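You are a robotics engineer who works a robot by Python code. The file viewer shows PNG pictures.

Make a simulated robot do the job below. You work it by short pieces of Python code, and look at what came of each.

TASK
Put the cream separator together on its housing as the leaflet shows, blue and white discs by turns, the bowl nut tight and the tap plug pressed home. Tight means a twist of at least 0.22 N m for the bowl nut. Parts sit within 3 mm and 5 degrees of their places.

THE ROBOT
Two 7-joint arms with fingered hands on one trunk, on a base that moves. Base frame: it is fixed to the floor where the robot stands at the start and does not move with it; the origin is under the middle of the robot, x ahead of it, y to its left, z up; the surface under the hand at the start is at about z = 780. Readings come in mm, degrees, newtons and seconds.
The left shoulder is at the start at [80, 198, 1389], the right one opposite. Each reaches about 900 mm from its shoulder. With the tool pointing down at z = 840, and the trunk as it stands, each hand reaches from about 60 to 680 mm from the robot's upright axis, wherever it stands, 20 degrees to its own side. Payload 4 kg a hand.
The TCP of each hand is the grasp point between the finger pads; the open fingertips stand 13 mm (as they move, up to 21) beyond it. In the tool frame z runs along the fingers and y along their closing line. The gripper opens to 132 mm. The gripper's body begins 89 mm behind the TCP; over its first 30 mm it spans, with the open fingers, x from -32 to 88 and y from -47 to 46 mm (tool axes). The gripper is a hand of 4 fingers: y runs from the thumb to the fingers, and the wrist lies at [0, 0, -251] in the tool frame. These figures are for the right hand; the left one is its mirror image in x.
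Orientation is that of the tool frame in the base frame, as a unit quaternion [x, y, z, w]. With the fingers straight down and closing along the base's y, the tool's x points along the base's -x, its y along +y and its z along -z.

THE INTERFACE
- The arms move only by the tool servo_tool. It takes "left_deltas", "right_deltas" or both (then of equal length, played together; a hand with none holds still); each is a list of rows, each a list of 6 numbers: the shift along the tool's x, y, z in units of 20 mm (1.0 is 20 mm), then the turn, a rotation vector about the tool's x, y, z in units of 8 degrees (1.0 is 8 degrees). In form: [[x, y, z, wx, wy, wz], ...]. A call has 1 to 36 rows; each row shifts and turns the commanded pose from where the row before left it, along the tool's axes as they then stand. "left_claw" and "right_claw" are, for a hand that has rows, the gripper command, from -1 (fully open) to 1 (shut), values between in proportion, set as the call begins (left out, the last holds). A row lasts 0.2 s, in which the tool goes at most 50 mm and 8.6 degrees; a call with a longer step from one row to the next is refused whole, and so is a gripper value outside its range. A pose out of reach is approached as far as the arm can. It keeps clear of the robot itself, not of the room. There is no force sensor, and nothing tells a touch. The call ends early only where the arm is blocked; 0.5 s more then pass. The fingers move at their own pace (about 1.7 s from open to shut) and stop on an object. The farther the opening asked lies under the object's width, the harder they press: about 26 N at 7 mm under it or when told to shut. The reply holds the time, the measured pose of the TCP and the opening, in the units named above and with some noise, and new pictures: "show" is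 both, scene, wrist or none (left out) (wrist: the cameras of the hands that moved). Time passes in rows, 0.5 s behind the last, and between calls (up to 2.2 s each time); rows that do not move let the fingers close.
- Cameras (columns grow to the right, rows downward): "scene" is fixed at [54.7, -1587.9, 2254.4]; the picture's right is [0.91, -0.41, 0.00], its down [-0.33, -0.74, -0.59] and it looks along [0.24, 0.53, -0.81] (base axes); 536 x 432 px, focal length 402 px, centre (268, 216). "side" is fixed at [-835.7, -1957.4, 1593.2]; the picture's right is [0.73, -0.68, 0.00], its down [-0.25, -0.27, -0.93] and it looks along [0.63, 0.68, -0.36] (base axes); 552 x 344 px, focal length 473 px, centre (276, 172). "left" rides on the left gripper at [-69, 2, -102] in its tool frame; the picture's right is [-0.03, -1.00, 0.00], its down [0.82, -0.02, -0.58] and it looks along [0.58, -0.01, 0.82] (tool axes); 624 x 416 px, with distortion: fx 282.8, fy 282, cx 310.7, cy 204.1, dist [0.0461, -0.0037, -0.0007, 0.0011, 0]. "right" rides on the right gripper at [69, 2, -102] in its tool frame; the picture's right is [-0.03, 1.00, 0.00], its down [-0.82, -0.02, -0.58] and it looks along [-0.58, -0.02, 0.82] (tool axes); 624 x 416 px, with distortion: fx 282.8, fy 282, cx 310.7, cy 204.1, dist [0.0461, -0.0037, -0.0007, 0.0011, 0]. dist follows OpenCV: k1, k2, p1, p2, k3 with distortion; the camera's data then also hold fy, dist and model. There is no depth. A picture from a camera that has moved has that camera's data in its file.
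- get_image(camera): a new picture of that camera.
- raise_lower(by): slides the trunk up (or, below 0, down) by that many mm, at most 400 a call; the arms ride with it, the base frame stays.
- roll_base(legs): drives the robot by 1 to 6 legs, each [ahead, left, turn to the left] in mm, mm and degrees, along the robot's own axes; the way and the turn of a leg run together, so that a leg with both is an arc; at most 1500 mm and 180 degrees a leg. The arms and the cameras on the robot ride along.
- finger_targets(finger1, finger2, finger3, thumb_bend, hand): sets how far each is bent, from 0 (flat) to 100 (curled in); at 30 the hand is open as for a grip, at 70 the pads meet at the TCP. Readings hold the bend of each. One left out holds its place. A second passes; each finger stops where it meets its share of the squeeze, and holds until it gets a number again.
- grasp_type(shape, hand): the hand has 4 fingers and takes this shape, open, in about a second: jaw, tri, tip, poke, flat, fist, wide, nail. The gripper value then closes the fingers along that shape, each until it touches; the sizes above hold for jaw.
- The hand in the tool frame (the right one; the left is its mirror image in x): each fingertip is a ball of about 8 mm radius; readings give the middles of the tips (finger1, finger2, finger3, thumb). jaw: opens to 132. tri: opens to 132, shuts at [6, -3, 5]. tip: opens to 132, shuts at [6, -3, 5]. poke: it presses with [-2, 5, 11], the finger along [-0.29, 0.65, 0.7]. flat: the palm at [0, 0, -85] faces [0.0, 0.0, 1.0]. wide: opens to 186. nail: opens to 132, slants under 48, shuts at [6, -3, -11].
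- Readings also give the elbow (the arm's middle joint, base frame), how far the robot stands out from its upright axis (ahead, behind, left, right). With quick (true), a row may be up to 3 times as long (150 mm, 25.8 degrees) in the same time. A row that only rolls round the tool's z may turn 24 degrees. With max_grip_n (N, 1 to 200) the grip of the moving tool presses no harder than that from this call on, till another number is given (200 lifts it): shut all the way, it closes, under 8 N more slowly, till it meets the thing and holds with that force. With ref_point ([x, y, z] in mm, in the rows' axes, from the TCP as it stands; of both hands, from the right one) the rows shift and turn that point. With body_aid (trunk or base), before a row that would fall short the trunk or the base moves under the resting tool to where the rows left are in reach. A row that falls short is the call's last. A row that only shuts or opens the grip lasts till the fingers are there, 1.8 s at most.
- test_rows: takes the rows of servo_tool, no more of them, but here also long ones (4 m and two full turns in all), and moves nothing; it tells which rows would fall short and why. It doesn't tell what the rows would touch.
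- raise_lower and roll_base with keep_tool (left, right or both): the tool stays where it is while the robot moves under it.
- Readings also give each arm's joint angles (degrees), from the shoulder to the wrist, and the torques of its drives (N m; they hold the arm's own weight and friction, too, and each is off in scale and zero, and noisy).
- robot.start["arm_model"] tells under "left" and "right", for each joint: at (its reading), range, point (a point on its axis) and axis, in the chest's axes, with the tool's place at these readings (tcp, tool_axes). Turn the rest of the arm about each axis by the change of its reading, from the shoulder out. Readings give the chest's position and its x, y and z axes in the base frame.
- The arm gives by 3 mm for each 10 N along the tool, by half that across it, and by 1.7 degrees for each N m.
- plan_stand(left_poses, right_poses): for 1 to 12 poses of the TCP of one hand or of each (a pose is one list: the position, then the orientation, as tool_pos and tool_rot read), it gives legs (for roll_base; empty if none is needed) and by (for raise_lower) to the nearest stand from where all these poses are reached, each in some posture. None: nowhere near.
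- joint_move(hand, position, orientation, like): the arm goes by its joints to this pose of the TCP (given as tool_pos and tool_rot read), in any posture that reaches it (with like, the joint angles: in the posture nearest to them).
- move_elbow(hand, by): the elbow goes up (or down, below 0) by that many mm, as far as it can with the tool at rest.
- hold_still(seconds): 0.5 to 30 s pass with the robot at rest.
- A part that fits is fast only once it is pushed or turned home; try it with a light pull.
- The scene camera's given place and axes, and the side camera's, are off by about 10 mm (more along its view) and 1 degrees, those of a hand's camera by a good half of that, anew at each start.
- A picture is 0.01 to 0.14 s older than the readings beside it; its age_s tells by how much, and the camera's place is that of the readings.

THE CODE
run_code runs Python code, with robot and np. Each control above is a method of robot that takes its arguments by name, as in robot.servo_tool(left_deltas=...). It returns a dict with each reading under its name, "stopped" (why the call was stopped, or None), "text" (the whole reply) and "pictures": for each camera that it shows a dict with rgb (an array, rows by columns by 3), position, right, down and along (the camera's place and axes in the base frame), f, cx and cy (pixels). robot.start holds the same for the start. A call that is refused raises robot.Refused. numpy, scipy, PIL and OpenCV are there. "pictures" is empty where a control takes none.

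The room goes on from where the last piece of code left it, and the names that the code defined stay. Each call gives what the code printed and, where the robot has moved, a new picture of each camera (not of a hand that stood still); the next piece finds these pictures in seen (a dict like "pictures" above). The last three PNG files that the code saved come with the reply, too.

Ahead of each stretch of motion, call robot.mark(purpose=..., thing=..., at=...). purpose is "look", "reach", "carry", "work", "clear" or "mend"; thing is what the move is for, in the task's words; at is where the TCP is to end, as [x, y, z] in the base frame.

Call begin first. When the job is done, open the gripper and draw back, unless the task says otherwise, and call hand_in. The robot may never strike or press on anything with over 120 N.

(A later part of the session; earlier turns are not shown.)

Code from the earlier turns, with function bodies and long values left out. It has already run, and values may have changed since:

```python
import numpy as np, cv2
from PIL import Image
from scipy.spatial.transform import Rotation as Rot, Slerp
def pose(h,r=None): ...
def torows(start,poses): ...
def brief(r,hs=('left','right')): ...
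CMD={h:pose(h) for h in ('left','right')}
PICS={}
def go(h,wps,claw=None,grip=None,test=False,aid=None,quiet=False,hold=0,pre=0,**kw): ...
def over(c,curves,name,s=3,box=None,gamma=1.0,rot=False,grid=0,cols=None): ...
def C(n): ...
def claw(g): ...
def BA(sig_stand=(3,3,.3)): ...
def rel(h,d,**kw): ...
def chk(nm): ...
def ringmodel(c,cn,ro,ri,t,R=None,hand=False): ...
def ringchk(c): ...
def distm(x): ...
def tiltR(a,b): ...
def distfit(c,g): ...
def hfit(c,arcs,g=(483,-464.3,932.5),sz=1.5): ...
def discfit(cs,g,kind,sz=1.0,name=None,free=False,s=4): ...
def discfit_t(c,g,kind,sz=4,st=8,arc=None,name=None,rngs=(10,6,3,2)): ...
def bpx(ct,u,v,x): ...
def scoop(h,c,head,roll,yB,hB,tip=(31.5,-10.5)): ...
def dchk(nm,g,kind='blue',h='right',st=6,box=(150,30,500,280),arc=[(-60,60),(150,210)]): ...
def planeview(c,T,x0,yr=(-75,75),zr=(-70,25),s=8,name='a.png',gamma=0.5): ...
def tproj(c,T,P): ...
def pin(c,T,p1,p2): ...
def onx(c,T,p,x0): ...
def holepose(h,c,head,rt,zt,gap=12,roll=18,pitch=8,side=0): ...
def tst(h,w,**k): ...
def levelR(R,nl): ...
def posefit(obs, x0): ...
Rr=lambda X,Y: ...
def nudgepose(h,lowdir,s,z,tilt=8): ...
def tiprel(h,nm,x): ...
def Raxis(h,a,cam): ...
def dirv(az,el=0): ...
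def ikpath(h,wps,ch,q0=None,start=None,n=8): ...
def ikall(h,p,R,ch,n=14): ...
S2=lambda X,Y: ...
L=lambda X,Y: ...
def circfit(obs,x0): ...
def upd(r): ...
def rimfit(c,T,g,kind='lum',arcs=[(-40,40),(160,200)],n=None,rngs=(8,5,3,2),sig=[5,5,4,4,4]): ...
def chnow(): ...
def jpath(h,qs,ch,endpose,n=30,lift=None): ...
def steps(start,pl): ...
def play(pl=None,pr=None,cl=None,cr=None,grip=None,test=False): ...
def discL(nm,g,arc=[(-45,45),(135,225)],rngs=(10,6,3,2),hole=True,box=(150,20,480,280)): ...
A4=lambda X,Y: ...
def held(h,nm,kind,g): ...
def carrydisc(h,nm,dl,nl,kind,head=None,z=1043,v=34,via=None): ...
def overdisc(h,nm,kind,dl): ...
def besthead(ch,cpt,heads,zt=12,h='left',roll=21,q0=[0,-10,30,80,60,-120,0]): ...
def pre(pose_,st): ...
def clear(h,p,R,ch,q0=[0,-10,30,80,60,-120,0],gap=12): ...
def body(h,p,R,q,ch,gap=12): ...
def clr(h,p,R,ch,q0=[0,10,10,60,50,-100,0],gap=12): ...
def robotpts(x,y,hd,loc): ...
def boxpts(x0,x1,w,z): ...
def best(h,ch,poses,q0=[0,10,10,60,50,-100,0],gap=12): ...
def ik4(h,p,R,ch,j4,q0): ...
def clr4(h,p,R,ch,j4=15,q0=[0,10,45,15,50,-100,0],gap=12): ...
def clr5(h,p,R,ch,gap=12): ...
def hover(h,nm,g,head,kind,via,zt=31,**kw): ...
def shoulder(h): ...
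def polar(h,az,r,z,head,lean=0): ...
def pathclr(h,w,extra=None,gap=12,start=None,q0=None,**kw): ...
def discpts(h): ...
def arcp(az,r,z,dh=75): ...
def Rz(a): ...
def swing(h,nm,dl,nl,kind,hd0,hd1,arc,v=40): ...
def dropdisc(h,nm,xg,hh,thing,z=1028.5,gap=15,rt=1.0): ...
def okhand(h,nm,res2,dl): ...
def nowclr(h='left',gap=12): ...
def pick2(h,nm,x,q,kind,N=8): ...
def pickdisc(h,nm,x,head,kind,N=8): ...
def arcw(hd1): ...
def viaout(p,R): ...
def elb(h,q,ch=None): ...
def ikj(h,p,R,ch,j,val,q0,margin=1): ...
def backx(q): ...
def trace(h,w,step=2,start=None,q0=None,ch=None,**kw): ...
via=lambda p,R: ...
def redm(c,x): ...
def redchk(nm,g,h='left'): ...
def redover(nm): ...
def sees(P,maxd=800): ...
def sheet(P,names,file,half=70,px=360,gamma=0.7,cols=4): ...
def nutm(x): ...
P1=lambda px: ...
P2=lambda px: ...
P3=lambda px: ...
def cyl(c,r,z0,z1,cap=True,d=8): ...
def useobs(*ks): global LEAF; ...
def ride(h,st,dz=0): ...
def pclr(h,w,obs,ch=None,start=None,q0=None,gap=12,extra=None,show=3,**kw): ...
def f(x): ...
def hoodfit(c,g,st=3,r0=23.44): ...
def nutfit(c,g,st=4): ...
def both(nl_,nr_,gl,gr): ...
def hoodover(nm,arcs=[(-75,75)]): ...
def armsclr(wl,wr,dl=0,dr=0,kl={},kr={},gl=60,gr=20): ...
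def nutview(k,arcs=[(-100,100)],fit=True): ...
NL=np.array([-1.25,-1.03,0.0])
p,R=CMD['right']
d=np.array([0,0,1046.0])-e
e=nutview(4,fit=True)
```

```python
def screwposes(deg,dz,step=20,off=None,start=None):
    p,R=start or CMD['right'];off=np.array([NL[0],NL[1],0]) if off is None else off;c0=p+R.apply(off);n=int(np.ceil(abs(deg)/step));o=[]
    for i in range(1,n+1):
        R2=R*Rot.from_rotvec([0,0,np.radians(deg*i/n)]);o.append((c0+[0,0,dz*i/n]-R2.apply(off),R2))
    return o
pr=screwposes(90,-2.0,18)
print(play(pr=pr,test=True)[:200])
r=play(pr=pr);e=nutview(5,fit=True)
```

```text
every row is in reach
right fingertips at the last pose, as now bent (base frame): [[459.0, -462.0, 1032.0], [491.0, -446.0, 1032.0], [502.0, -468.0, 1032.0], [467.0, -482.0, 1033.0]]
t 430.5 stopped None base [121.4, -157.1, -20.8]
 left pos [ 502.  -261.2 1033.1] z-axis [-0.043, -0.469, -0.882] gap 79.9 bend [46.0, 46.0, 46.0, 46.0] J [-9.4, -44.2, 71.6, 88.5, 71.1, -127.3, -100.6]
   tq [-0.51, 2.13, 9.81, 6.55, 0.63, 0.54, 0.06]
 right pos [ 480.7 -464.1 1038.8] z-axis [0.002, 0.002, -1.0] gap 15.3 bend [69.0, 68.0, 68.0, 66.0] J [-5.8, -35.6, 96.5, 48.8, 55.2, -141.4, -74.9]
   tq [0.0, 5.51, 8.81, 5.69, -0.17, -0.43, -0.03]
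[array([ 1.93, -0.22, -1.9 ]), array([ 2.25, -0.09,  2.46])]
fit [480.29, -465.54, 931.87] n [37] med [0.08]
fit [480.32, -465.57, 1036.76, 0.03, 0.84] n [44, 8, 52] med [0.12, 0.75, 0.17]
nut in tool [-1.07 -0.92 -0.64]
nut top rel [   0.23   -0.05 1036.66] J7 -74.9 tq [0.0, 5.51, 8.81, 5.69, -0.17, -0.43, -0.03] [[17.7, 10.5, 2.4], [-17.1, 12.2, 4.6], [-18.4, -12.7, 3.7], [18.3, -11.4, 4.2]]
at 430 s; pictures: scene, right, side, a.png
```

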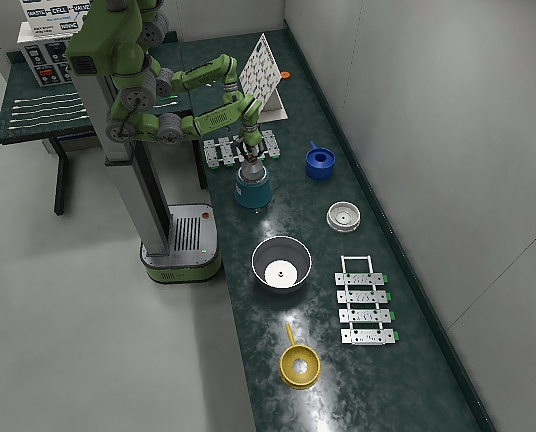

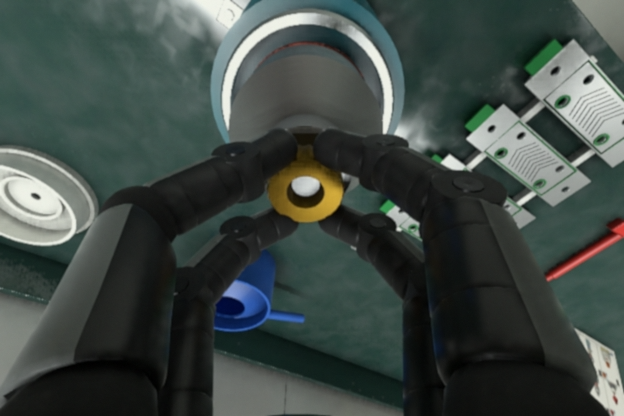

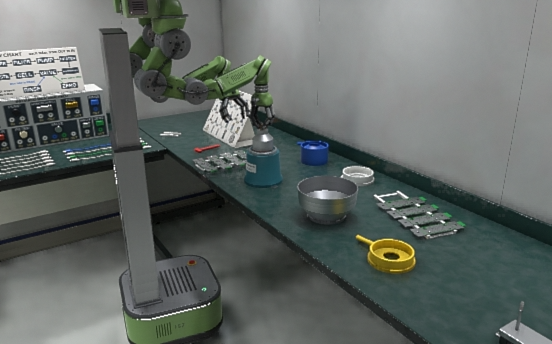

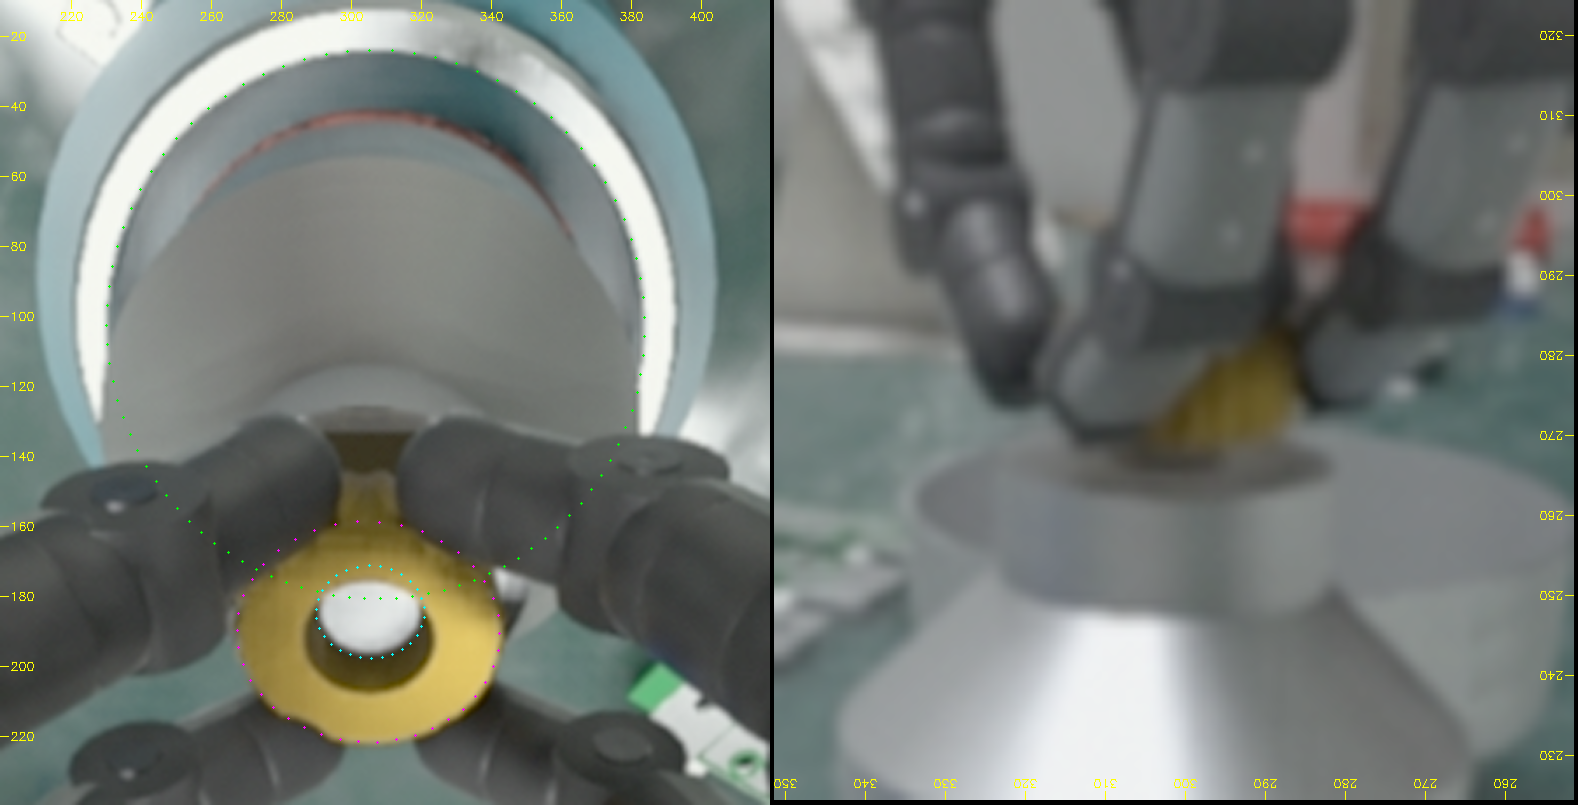

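```python
pr=screwposes(232,-1.0,20)
t=play(pr=pr,test=True);print(t[:100])
if 'every row' in t:
    r=play(pr=pr);e=nutview(6,fit=True)
```

```text
every row is in reach
right fingertips at the last pose, as now bent (base frame): [[494.0, -483.0, 
t 433.3 stopped None base [121.4, -157.0, -20.8]
 left pos [ 501.6 -261.  1033.4] z-axis [-0.042, -0.47, -0.881] gap 79.9 bend [46.0, 46.0, 46.0, 46.0] J [-9.4, -44.2, 71.6, 88.5, 71.1, -127.3, -100.6]
   tq [-0.67, 2.57, 9.68, 6.44, 0.64, 0.54, 0.0]
 right pos [ 481.7 -464.5 1036.4] z-axis [-0.004, -0.001, -1.0] gap 15.1 bend [69.0, 68.0, 68.0, 66.0] J [-5.8, -35.0, 96.8, 47.4, 54.3, -140.7, 156.4]
   tq [-0.38, 5.95, 8.76, 5.64, -0.12, 0.16, 0.0]
[array([ 1.53, -0.02, -1.6 ]), array([1.03, 1.4 , 1.06])]
fit [481.21, -464.64, 933.03] n [36] med [0.13]
fit [481.06, -464.55, 1036.54, -1.15, -1.01] n [44, 2, 38] med [0.22, 0.18, 0.18]
nut in tool [-1.22 -0.94 -0.71]
nut top rel [  -0.14    0.19 1035.21] J7 156.4 tq [-0.38, 5.95, 8.76, 5.64, -0.12, 0.16, 0.0] [[17.7, 10.5, 2.4], [-17.1, 12.2, 4.6], [-18.3, -12.4, 2.9], [18.3, -11.4, 4.2]]
at 433 s; pictures: scene, right, side, a.png
```

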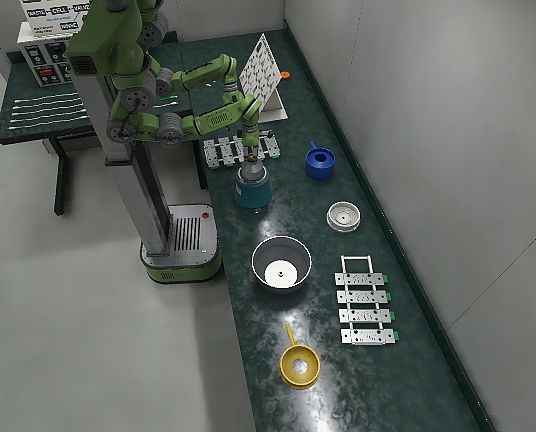

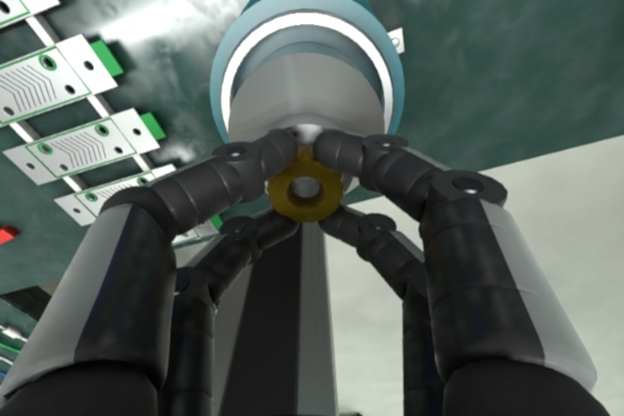

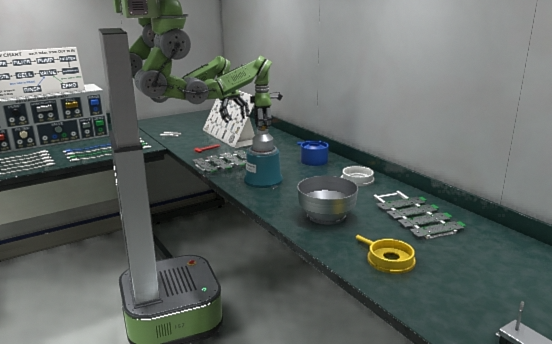

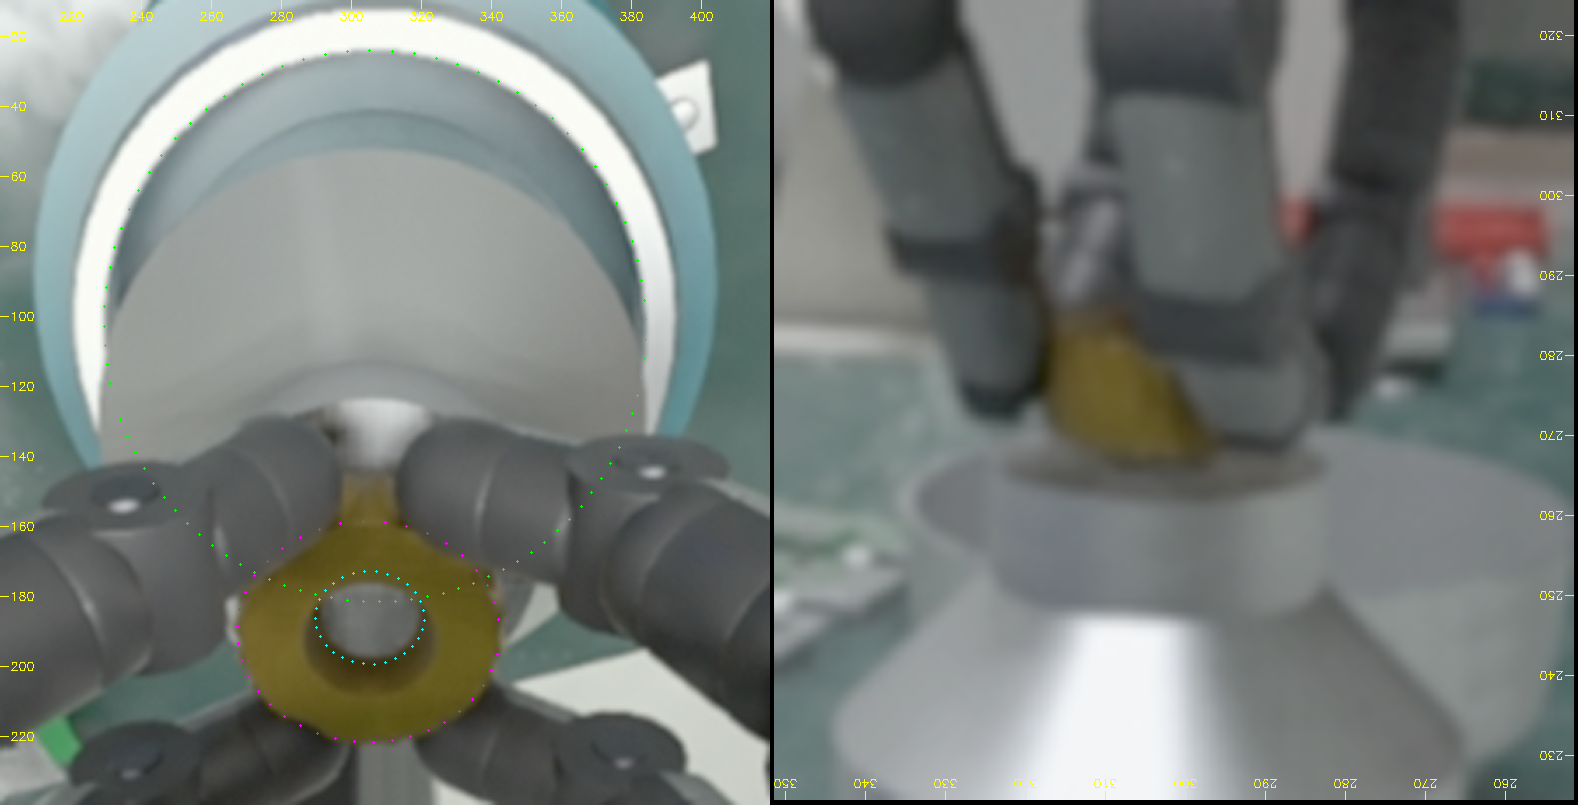

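```python
def windback(deg,dz=0.0):
    pr=[CMD['right']]*2+screwposes(-deg,dz,23.5)
    t=play(pr=pr,test=True)
    if 'every row' not in t: print(t);return None
    r=upd(robot.servo_tool(right_deltas=torows(CMD['right'],pr),right_claw=claw(33)));CMD['right']=pr[-1];return r
def stroke(deg,dz,N=10,step=22,wait=5):
    pr=[CMD['right']]*wait+screwposes(deg,dz,step)
    t=play(pr=pr,test=True)
    if 'every row' not in t: print(t);return None
    r=upd(robot.servo_tool(right_deltas=torows(CMD['right'],pr),right_claw=claw(9),max_grip_n=N));CMD['right']=pr[-1];return r
r=windback(318,0.8);brief(r,('right',))
e=nutview(7,fit=True)
```

```text
t 437.6 stopped None base [121.4, -157.1, -20.8]
 right pos [ 481.9 -465.  1036.2] z-axis [-0.003, -0.005, -1.0] gap 34.0 bend [60.0, 60.0, 60.0, 60.0] J [-5.8, -26.5, 77.1, 65.4, 67.4, -156.8, -148.6]
   tq [-0.38, 7.16, 10.12, 6.72, -0.03, 0.01, -0.12]
fit [481.93, -464.21, 932.32] n [34] med [0.05]
fit [481.56, -464.5, 1037.08, -1.29, -0.52] n [44, 0, 52] med [0.22, None, 0.18]
nut in tool [-1.91 -0.2  -1.87]
nut top rel [   0.64   -0.61 1035.29] J7 -148.6 tq [-0.38, 7.16, 10.12, 6.72, -0.03, 0.01, -0.12] [[18.9, 25.7, 4.8], [-17.9, 24.7, 4.5], [-18.2, -25.4, 5.0], [18.5, -24.5, 5.6]]
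at 438 s; pictures: scene, right, side, a.png
```

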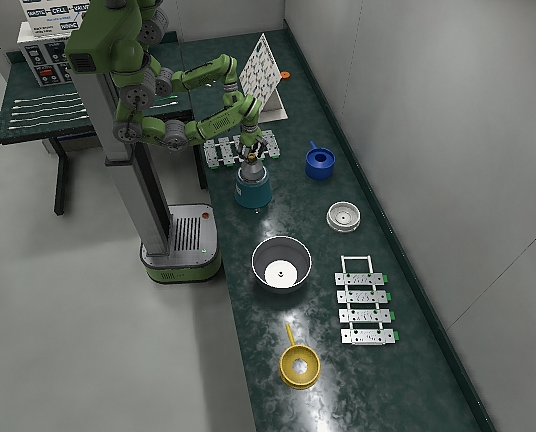

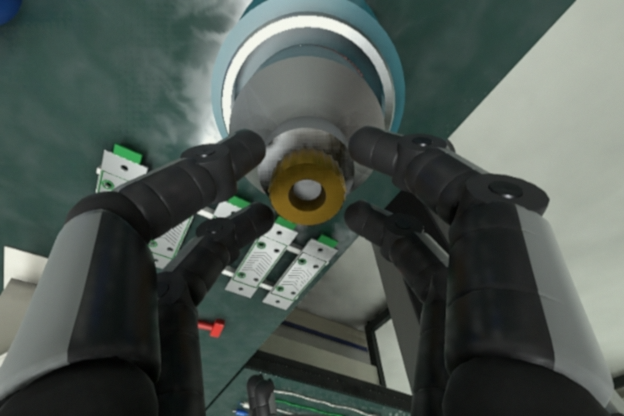

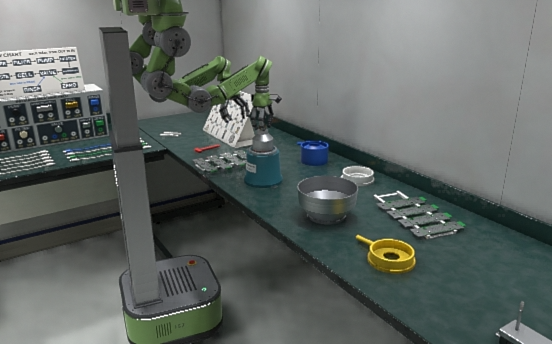

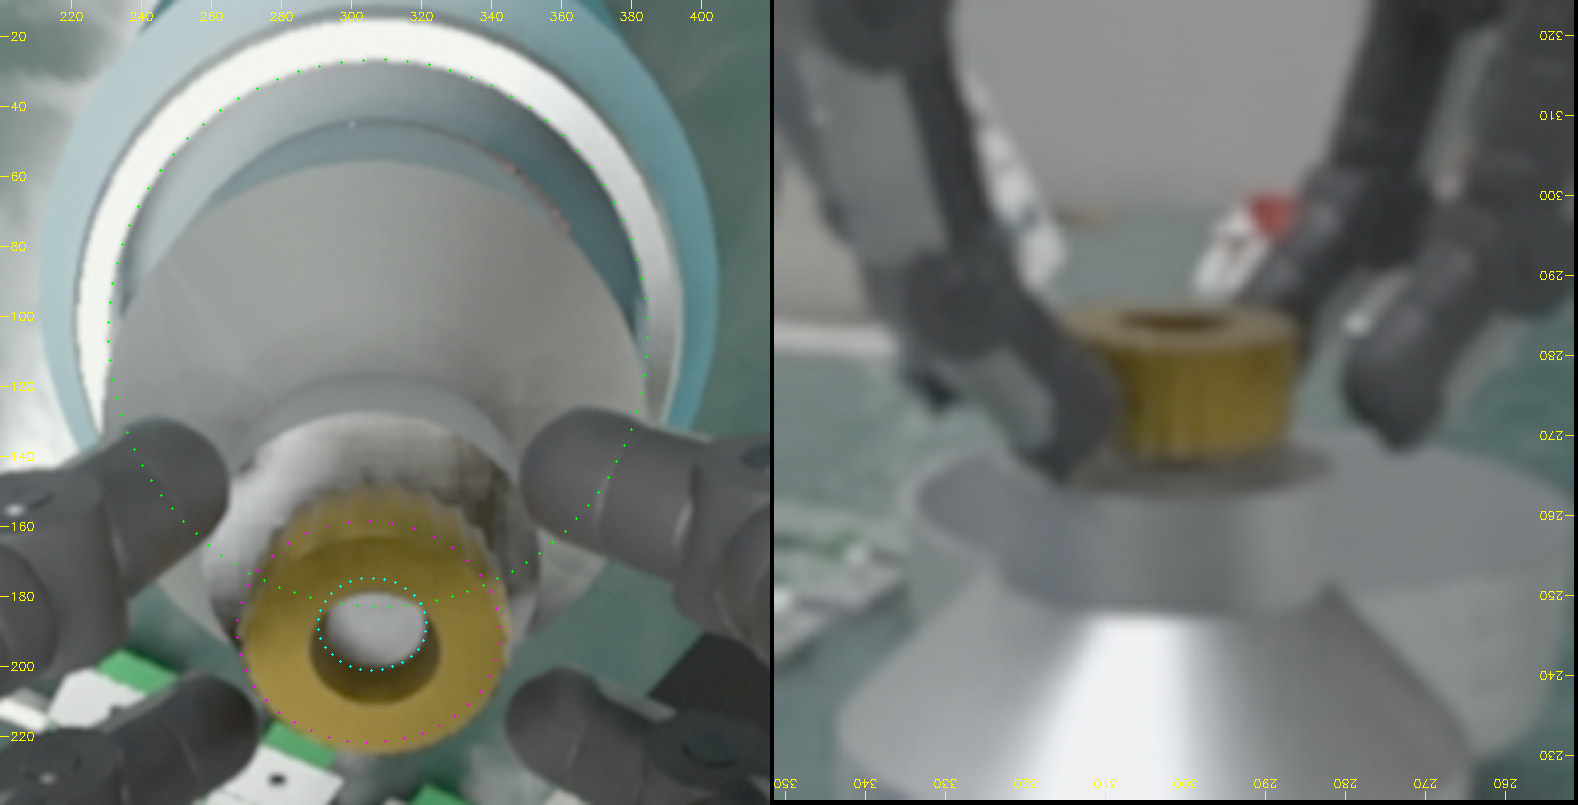

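```python
r=stroke(305,-1.3);brief(r,('right',));print(r['right_fingertips'])
e=nutview(8,fit=True)
if r['stopped'] is None and abs(r['right_joint torques'][6])<0.15:
    r=windback(305,0.0);brief(r,('right',));e=nutview(9,fit=True)
```

```text
t 442.7 stopped None base [121.4, -157.0, -20.8]
 right pos [ 484.8 -465.2 1034. ] z-axis [-0.004, 0.002, -1.0] gap 11.3 bend [68.0, 68.0, 68.0, 67.0] J [-5.7, -31.8, 88.9, 53.6, 57.2, -144.0, 146.0]
   tq [0.23, 7.27, 9.95, 6.16, 0.03, -0.07, 0.01]
[[18.1, 11.9, 4.2], [-17.8, 12.3, 4.1], [-17.8, -12.2, 5.0], [18.8, -11.8, 5.1]]
fit [481.44, -463.9, 932.46] n [36] med [0.08]
fit [483.06, -464.79, 1034.87, 0.57, 0.31] n [44, 8, 28] med [0.19, 0.17, 0.31]
nut in tool [-0.87 -0.3  -1.28]
nut top rel [   1.43   -0.09 1033.54] J7 146.0 tq [0.23, 7.27, 9.95, 6.16, 0.03, -0.07, 0.01] [[18.1, 11.9, 4.2], [-17.8, 12.3, 4.1], [-17.8, -12.2, 5.0], [18.8, -11.8, 5.1]]
t 447.0 stopped None base [121.4, -157.1, -20.8]
 right pos [ 481.9 -466.6 1033. ] z-axis [-0.006, 0.002, -1.0] gap 32.6 bend [60.0, 60.0, 60.0, 60.0] J [-5.6, -25.8, 74.6, 66.3, 65.9, -154.8, -150.6]
   tq [-0.73, 7.41, 10.73, 7.3, -0.01, -0.15, -0.02]
fit [481.06, -464.94, 931.89] n [34] med [0.06]
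fit [480.65, -464.53, 1034.76, -0.86, -0.3] n [44, 0, 52] med [0.2, None, 0.18]
nut in tool [-3.34 -0.19 -2.46]
nut top rel [   1.11   -1.23 1032.79] J7 -150.6 tq [-0.73, 7.41, 10.73, 7.3, -0.01, -0.15, -0.02] [[17.8, 24.1, 5.5], [-18.8, 23.8, 5.1], [-18.2, -25.1, 5.8], [17.4, -24.5, 5.4]]
at 447 s; pictures: scene, side, a.png
```

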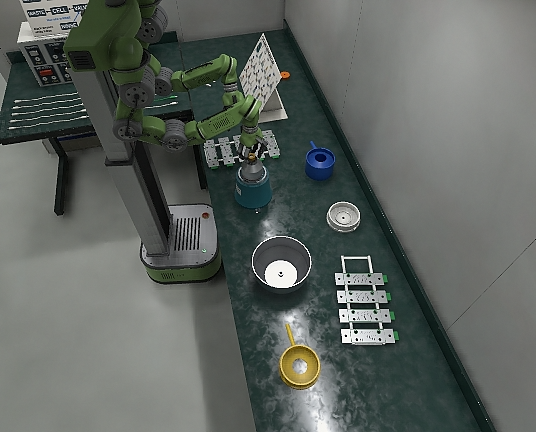

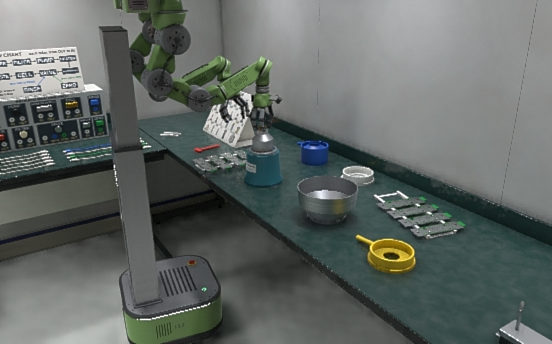

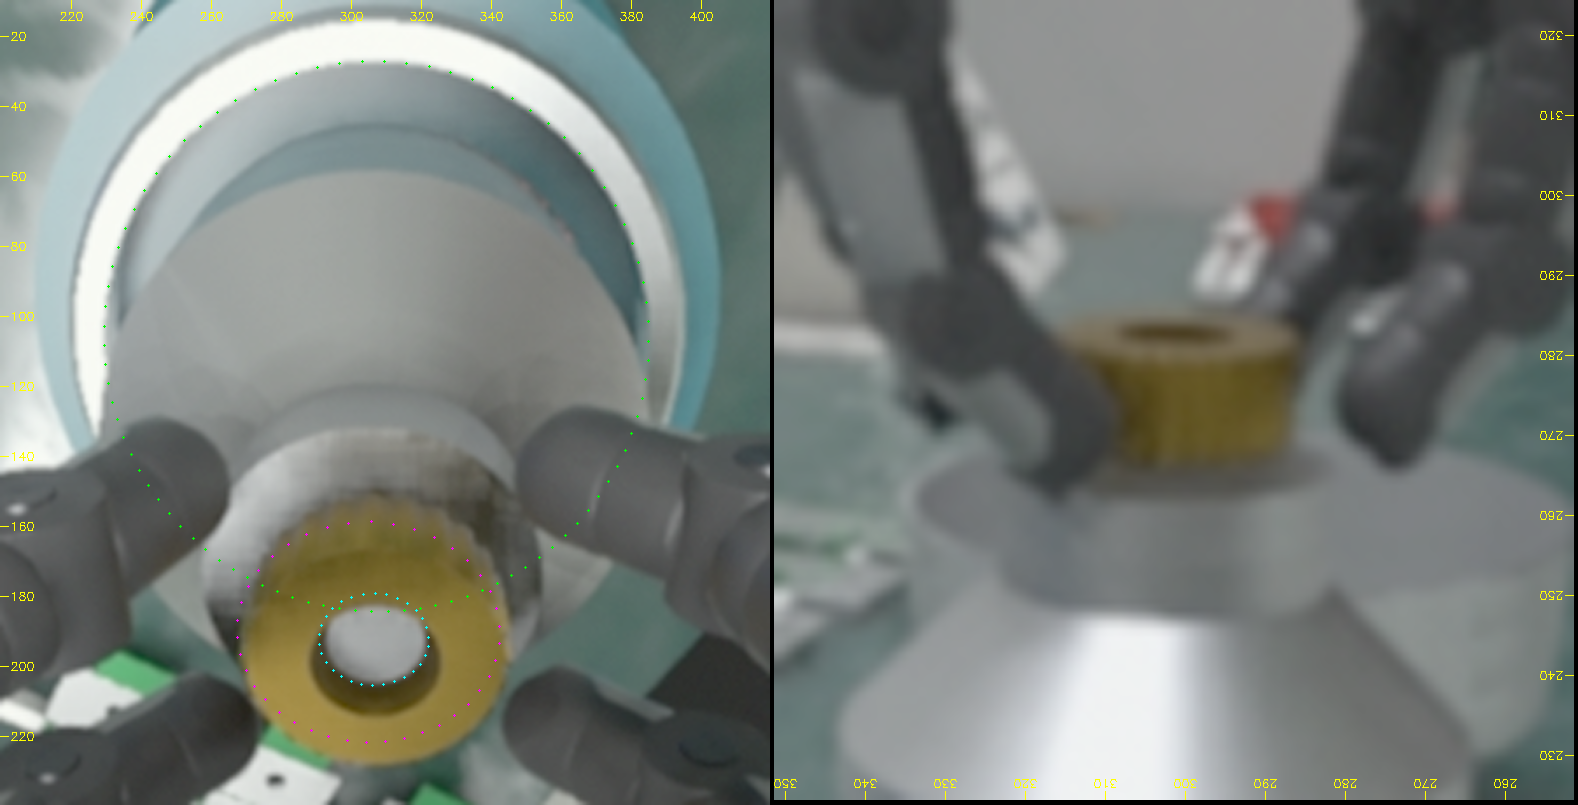

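```python
NLc=np.array([-1.0,-0.4,0]);NL=np.array([0,0,0.])
def stroke(deg,dz,N=10,step=22,wait=5,shift=(0,0,0)):
    p,R=CMD['right'];s0=(p+R.apply(shift),R)
    pr=[s0]*wait+screwposes(deg,dz,step,start=s0)
    t=play(pr=pr,test=True)
    if 'every row' not in t: print(t);return None
    r=upd(robot.servo_tool(right_deltas=torows(CMD['right'],pr),right_claw=claw(9),max_grip_n=N));CMD['right']=pr[-1];return r
r=stroke(308,-1.0,shift=(-2.2,0.2,0));brief(r,('right',));print(r['right_fingertips'])
e=nutview(10,fit=True)
if r['stopped'] is None and abs(r['right_joint torques'][6])<0.15:
    r=windback(308,0.0);brief(r,('right',));e=nutview(11,fit=True)
```

```text
t 451.4 stopped None base [121.4, -157.0, -20.8]
 right pos [ 480.8 -464.  1032.1] z-axis [0.004, -0.003, -1.0] gap 12.2 bend [69.0, 68.0, 68.0, 67.0] J [-5.9, -33.7, 88.6, 54.2, 54.0, -140.1, 146.3]
   tq [-1.04, 6.13, 10.67, 7.03, 0.22, 0.02, -0.13]
[[17.8, 11.0, 3.9], [-18.1, 12.2, 3.5], [-17.9, -13.0, 4.5], [19.0, -11.0, 3.9]]
fit [481.54, -464.64, 931.5] n [36] med [0.07]
fit [480.82, -464.74, 1033.45, -0.51, -1.46] n [44, 8, 35] med [0.26, 0.14, 0.41]
nut in tool [-0.65 -0.26 -3.06]
nut top rel [  -0.18   -0.54 1031.29] J7 146.3 tq [-1.04, 6.13, 10.67, 7.03, 0.22, 0.02, -0.13] [[17.8, 11.0, 3.9], [-18.1, 12.2, 3.5], [-17.9, -13.0, 4.5], [19.0, -11.0, 3.9]]
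t 455.8 stopped None base [121.4, -157.1, -20.8]
 right pos [ 480.8 -463.6 1032.5] z-axis [-0.007, 0.0, -1.0] gap 34.7 bend [60.0, 60.0, 60.0, 59.0] J [-6.0, -26.3, 73.8, 66.7, 63.4, -152.0, -152.4]
   tq [-0.46, 7.31, 10.85, 6.97, 0.02, -0.05, -0.02]
fit [480.99, -464.46, 931.74] n [34] med [0.1]
fit [480.45, -464.4, 1033.59, -0.26, -0.69] n [44, 0, 54] med [0.18, None, 0.23]
nut in tool [-0.21  0.03 -2.51]
nut top rel [  -0.45   -0.13 1031.74] J7 -152.4 tq [-0.46, 7.31, 10.85, 6.97, 0.02, -0.05, -0.02] [[17.6, 24.6, 4.3], [-18.2, 25.3, 4.7], [-17.9, -24.0, 5.3], [18.4, -25.2, 4.9]]
at 456 s; pictures: scene, side, a.png
```

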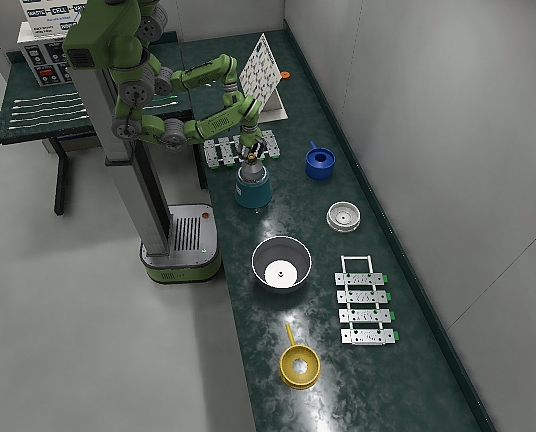

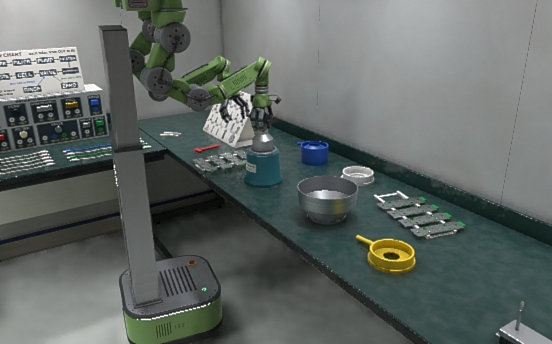

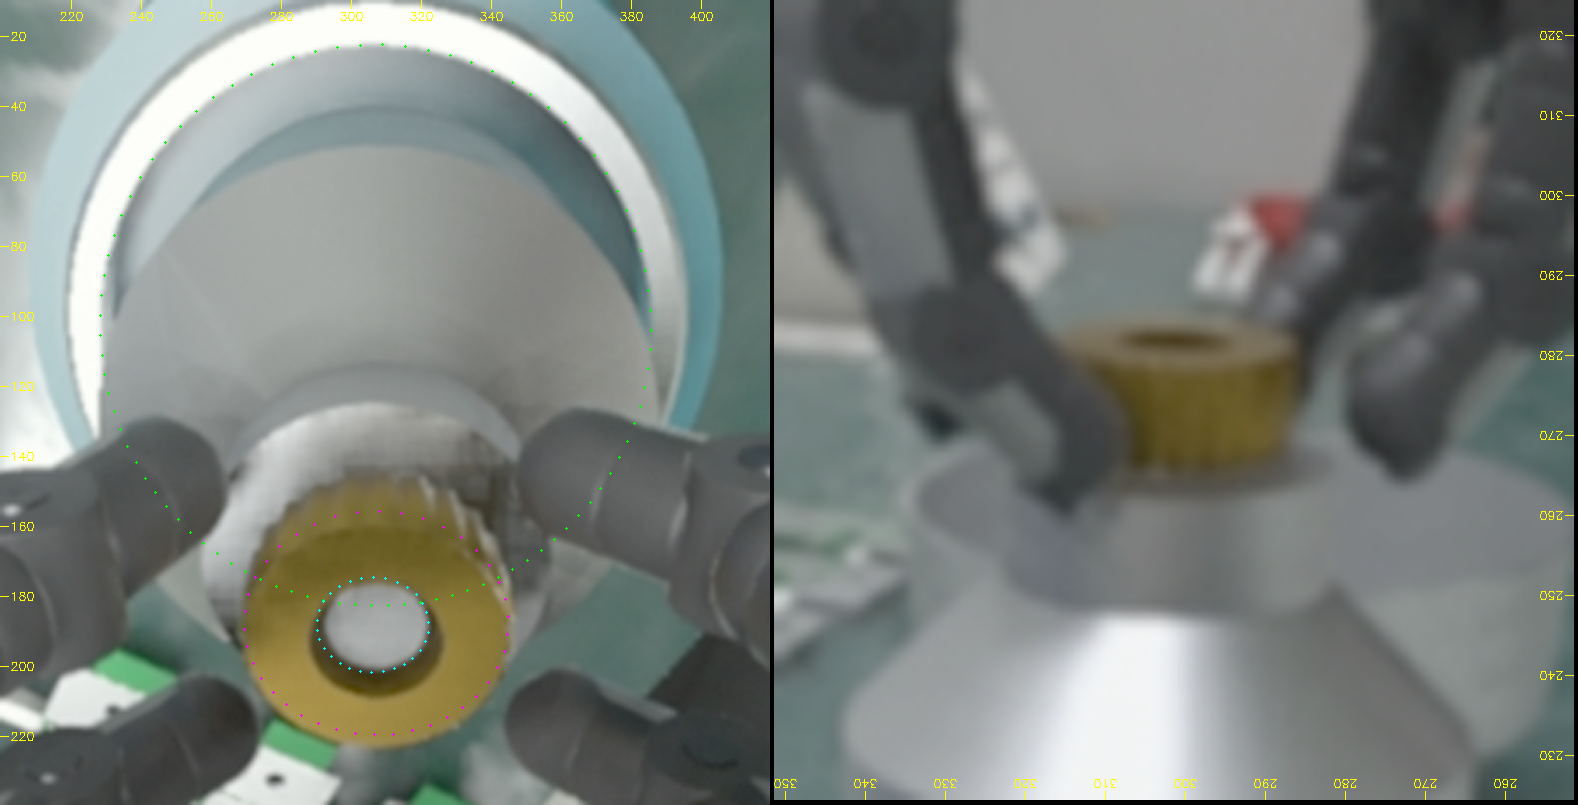

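```python
def tq7(n=12):
    v=[];a=[]
    for i in range(n):
        g_=robot.get_image(camera='side')
        v.append(g_['right_joint torques'][6] if 'right_joint torques' in g_ else np.nan)
    return np.mean(v),np.std(v)
print('free',tq7())
r=stroke(180,-0.3,N=12,shift=(0.5,0.2,0));brief(r,('right',));print(r['right_fingertips']);print('held',tq7())
e=nutview(12,fit=True)
```

```text
free (np.float64(nan), np.float64(nan))
t 459.5 stopped None base [121.4, -157.1, -20.8]
 right pos [ 481.5 -465.5 1032.8] z-axis [-0.003, -0.001, -1.0] gap 17.1 bend [69.0, 70.0, 69.0, 65.0] J [-5.9, -34.1, 90.8, 51.9, 53.6, -139.5, 17.7]
   tq [-0.52, 6.97, 11.55, 7.41, -0.07, -0.22, 0.01]
[[18.4, 11.9, 2.7], [-17.9, 10.1, 2.3], [-18.2, -11.4, 3.2], [19.3, -11.7, 3.0]]
held (np.float64(nan), np.float64(nan))
fit [481.06, -464.38, 932.18] n [36] med [0.11]
fit [480.34, -464.17, 1033.98, -0.08, 0.32] n [44, 12, 59] med [0.22, 0.24, 0.14]
nut in tool [ 0.41 -0.86 -3.13]
nut top rel [   0.22    0.14 1031.06] J7 17.7 tq [-0.52, 6.97, 11.55, 7.41, -0.07, -0.22, 0.01] [[18.4, 11.9, 2.7], [-17.9, 10.1, 2.3], [-18.2, -11.4, 3.2], [19.3, -11.7, 3.0]]
at 459 s; pictures: scene, right, side, a.png
```

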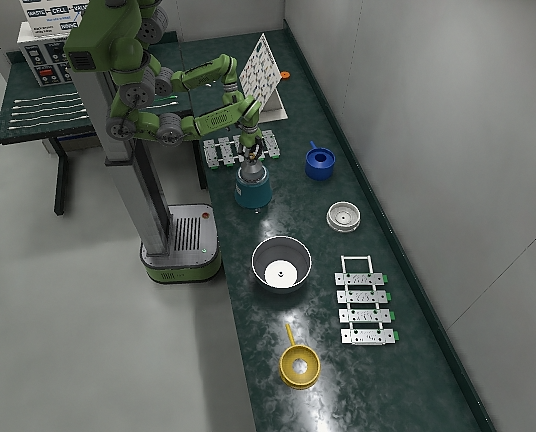

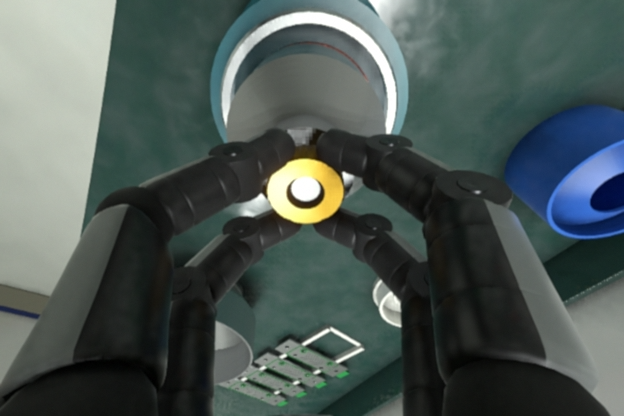

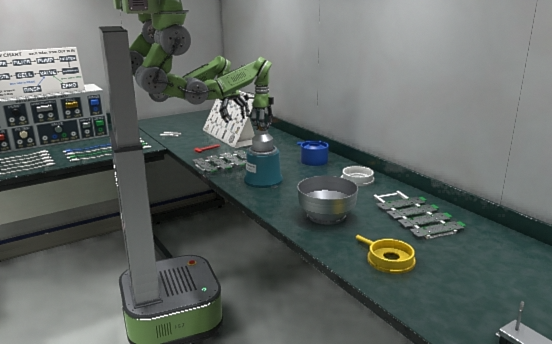

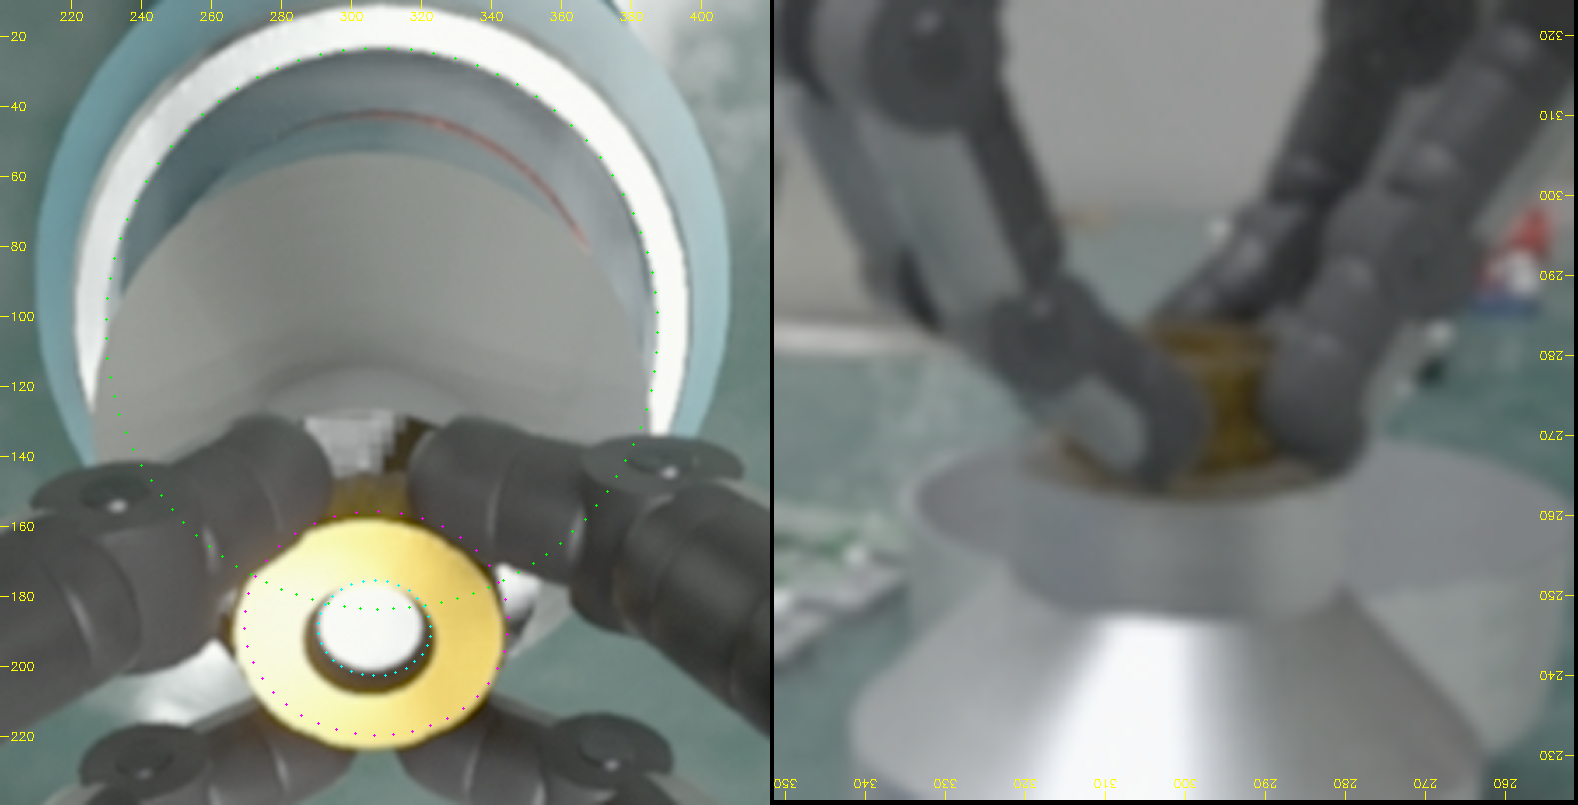

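```python
def turn(deg,dz=0,step=15,N=None):
    pr=screwposes(deg,dz,step)
    t=play(pr=pr,test=True)
    if 'every row' not in t: print(t);return None
    A=dict(right_deltas=torows(CMD['right'],pr))
    if N: A['max_grip_n']=N
    r=upd(robot.servo_tool(**A));CMD['right']=pr[-1]
    lag=np.degrees((pose('right')[1].inv()*CMD['right'][1]).as_rotvec())
    print('J7',r['right_joint angles'][6],'tq',r['right_joint torques'],'lag',lag,r['right_fingertips'],r['right_finger_gap']);return r
for i in range(3):
    r=turn(45,0.6 if i==0 else 0)
    if r is None or r['right_joint torques'][6]>0.1: break
e=nutview(13,fit=True)
```

```text
J7 64.9 tq [-0.65, 8.25, 13.4, 8.18, 0.28, -0.16, 0.01] lag [-0.16  0.03 -0.08] [[18.4, 11.9, 2.7], [-17.9, 9.0, 3.2], [-18.2, -11.4, 3.2], [20.4, -10.7, 3.4]] 16.6
J7 109.0 tq [-0.82, 9.0, 13.54, 9.13, 0.17, -0.16, -0.09] lag [-0.27  0.18 -0.27] [[18.4, 11.9, 2.7], [-17.9, 9.0, 3.2], [-18.2, -11.4, 3.2], [20.4, -10.7, 3.4]] 16.7
J7 153.7 tq [-0.39, 9.61, 14.01, 8.36, 0.15, -0.19, -0.11] lag [-0.18  0.27 -0.24] [[18.4, 11.9, 2.7], [-17.9, 9.0, 3.2], [-18.2, -11.4, 3.2], [20.4, -10.7, 3.4]] 16.1
fit [481.24, -464.19, 932.47] n [37] med [0.07]
fit [480.9, -463.27, 1033.91, -1.24, -1.44] n [44, 3, 51] med [0.4, 0.12, 0.2]
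nut in tool [ 0.13 -1.05 -2.09]
nut top rel [  -0.89    0.02 1031.76] J7 153.7 tq [-0.39, 9.61, 14.01, 8.36, 0.15, -0.19, -0.11] [[18.4, 11.9, 2.7], [-17.9, 9.0, 3.2], [-18.2, -11.4, 3.2], [20.4, -10.7, 3.4]]
at 463 s; pictures: scene, right, side, a.png
```

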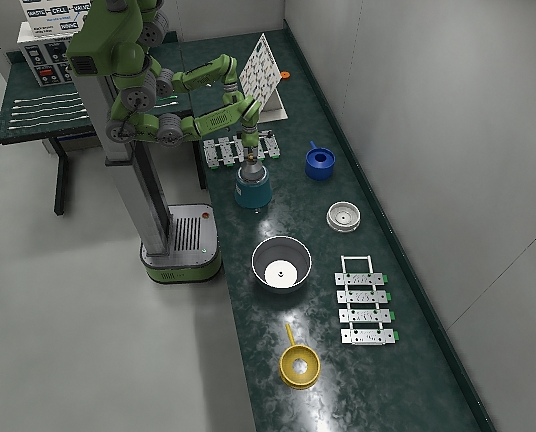

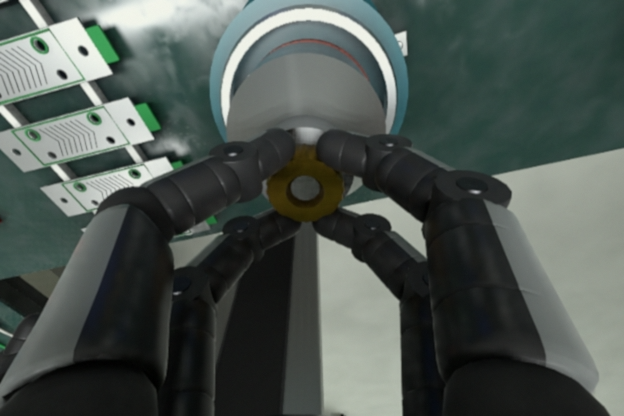

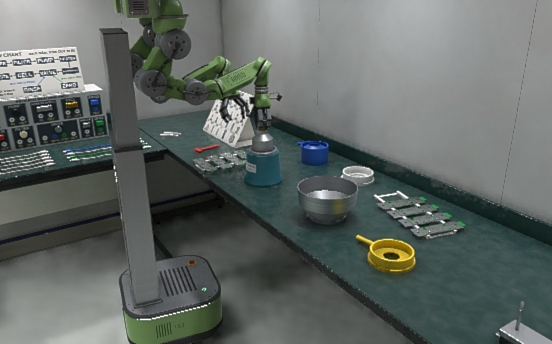

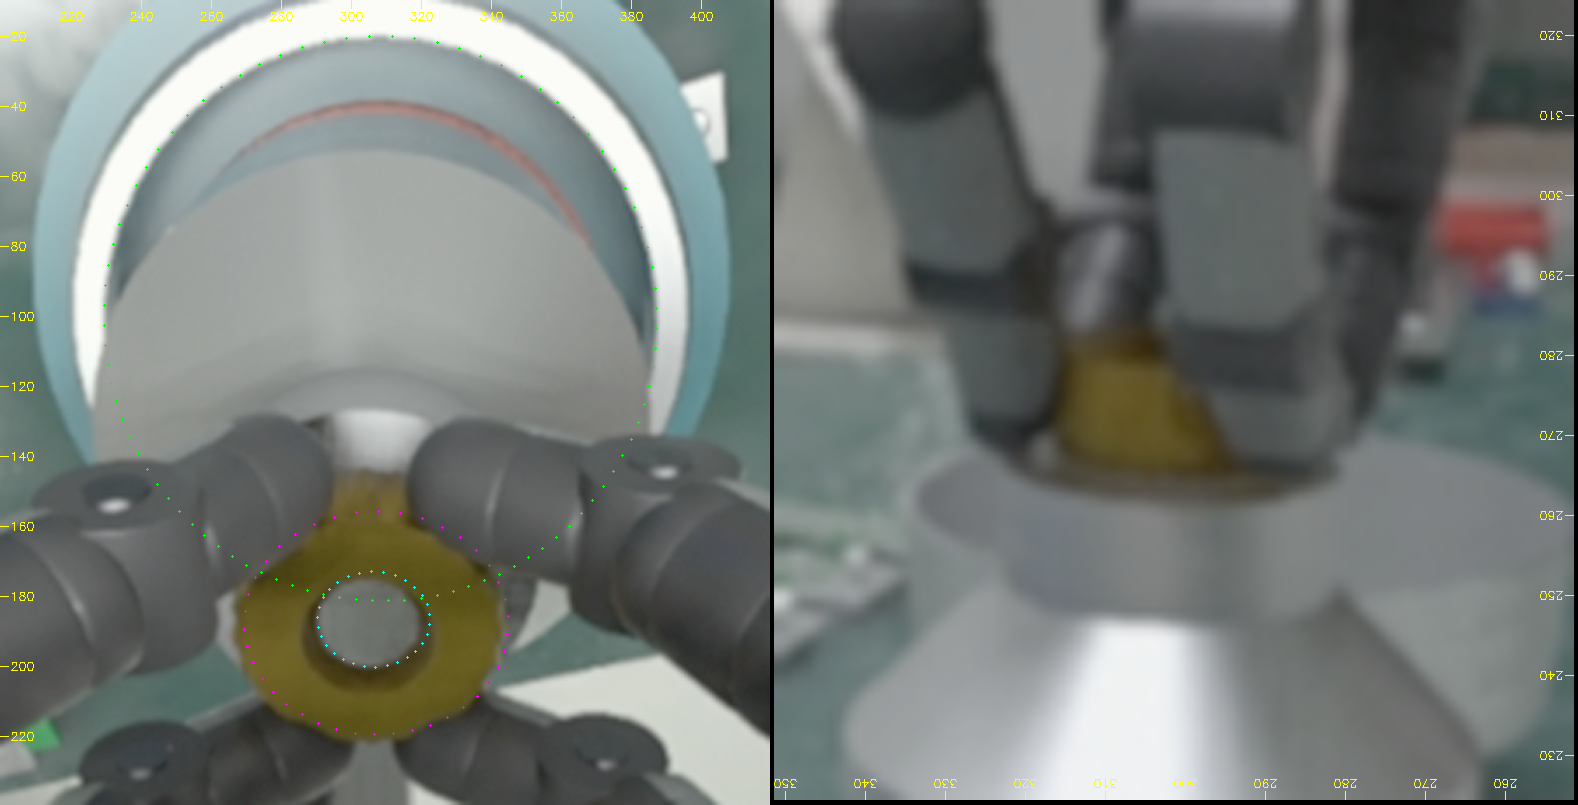

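```python
r=windback(315,-0.3);brief(r,('right',));e=nutview(14,fit=True)
ims=[]
for k in(7,9,11,14):
    im=over(C('nL%d'%k),[],None,10,(280,235,325,295),0.6,rot=True,grid=10);ims.append(im)
Image.fromarray(np.hstack(ims)).save('b.png')
for k in(7,9,11,14):
    I=np.asarray(PICS['nL%d'%k]['rgb'],float);y=((I[...,0]+I[...,1])/2-I[...,2])[255:295,296:304].mean(1);l=I.mean(2)[255:295,298:304].mean(1)
    print(k,np.round(y[5:35]).astype(int).tolist());print('  ',np.round(l[5:35]).astype(int).tolist())
```

```text
t 468.0 stopped None base [121.4, -157.1, -20.8]
 right pos [ 480.8 -464.5 1033.8] z-axis [-0.006, -0.001, -1.0] gap 34.0 bend [60.0, 60.0, 60.0, 59.0] J [-6.0, -27.0, 77.1, 65.2, 66.0, -155.2, -149.5]
   tq [-1.15, 6.97, 10.13, 7.29, -0.12, -0.09, 0.01]
fit [482.83, -464.19, 932.67] n [34] med [0.08]
fit [482.62, -464.5, 1034.95, 0.04, -0.69] n [44, 0, 54] med [0.33, None, 0.19]
nut in tool [-0.25 -0.61 -1.58]
nut top rel [  -0.7    -0.76 1033.09] J7 -149.5 tq [-1.15, 6.97, 10.13, 7.29, -0.12, -0.09, 0.01] [[18.0, 24.7, 5.7], [-18.0, 25.4, 4.4], [-18.5, -25.0, 4.5], [19.1, -24.7, 5.3]]
7 [-1, 0, 1, 2, 4, 5, 7, 14, 24, 33, 39, 41, 42, 41, 41, 40, 40, 39, 38, 37, 34, 30, 25, 21, 19, 17, 12, 6, 1, -1]
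   [64, 62, 54, 46, 42, 37, 27, 29, 38, 40, 40, 39, 39, 38, 38, 37, 36, 36, 35, 34, 38, 48, 52, 39, 23, 38, 63, 77, 84, 91]
9 [0, 1, 2, 3, 4, 6, 12, 21, 29, 34, 36, 36, 36, 36, 36, 37, 37, 38, 36, 34, 30, 26, 22, 20, 18, 13, 7, 2, -1, -2]
   [66, 62, 52, 42, 38, 35, 33, 33, 34, 34, 34, 34, 34, 34, 34, 34, 34, 35, 36, 43, 53, 50, 33, 25, 45, 66, 72, 77, 84, 92]
11 [1, 2, 4, 6, 8, 12, 19, 26, 31, 34, 35, 36, 37, 37, 38, 38, 38, 37, 34, 30, 26, 23, 22, 20, 15, 9, 3, -1, -2, -2]
   [70, 66, 55, 42, 37, 36, 31, 28, 30, 31, 32, 33, 34, 34, 34, 35, 36, 37, 44, 54, 53, 36, 25, 45, 70, 76, 74, 77, 84, 92]
14 [1, 3, 6, 7, 10, 14, 21, 27, 31, 33, 35, 35, 35, 34, 35, 34, 34, 32, 30, 27, 24, 22, 21, 17, 11, 4, -1, -3, -2, -2]
   [67, 60, 47, 39, 34, 26, 22, 26, 30, 32, 32, 32, 32, 32, 32, 32, 32, 38, 51, 57, 45, 27, 40, 65, 75, 75, 73, 77, 84, 92]
at 468 s; pictures: scene, right, side, a.png, b.png
```

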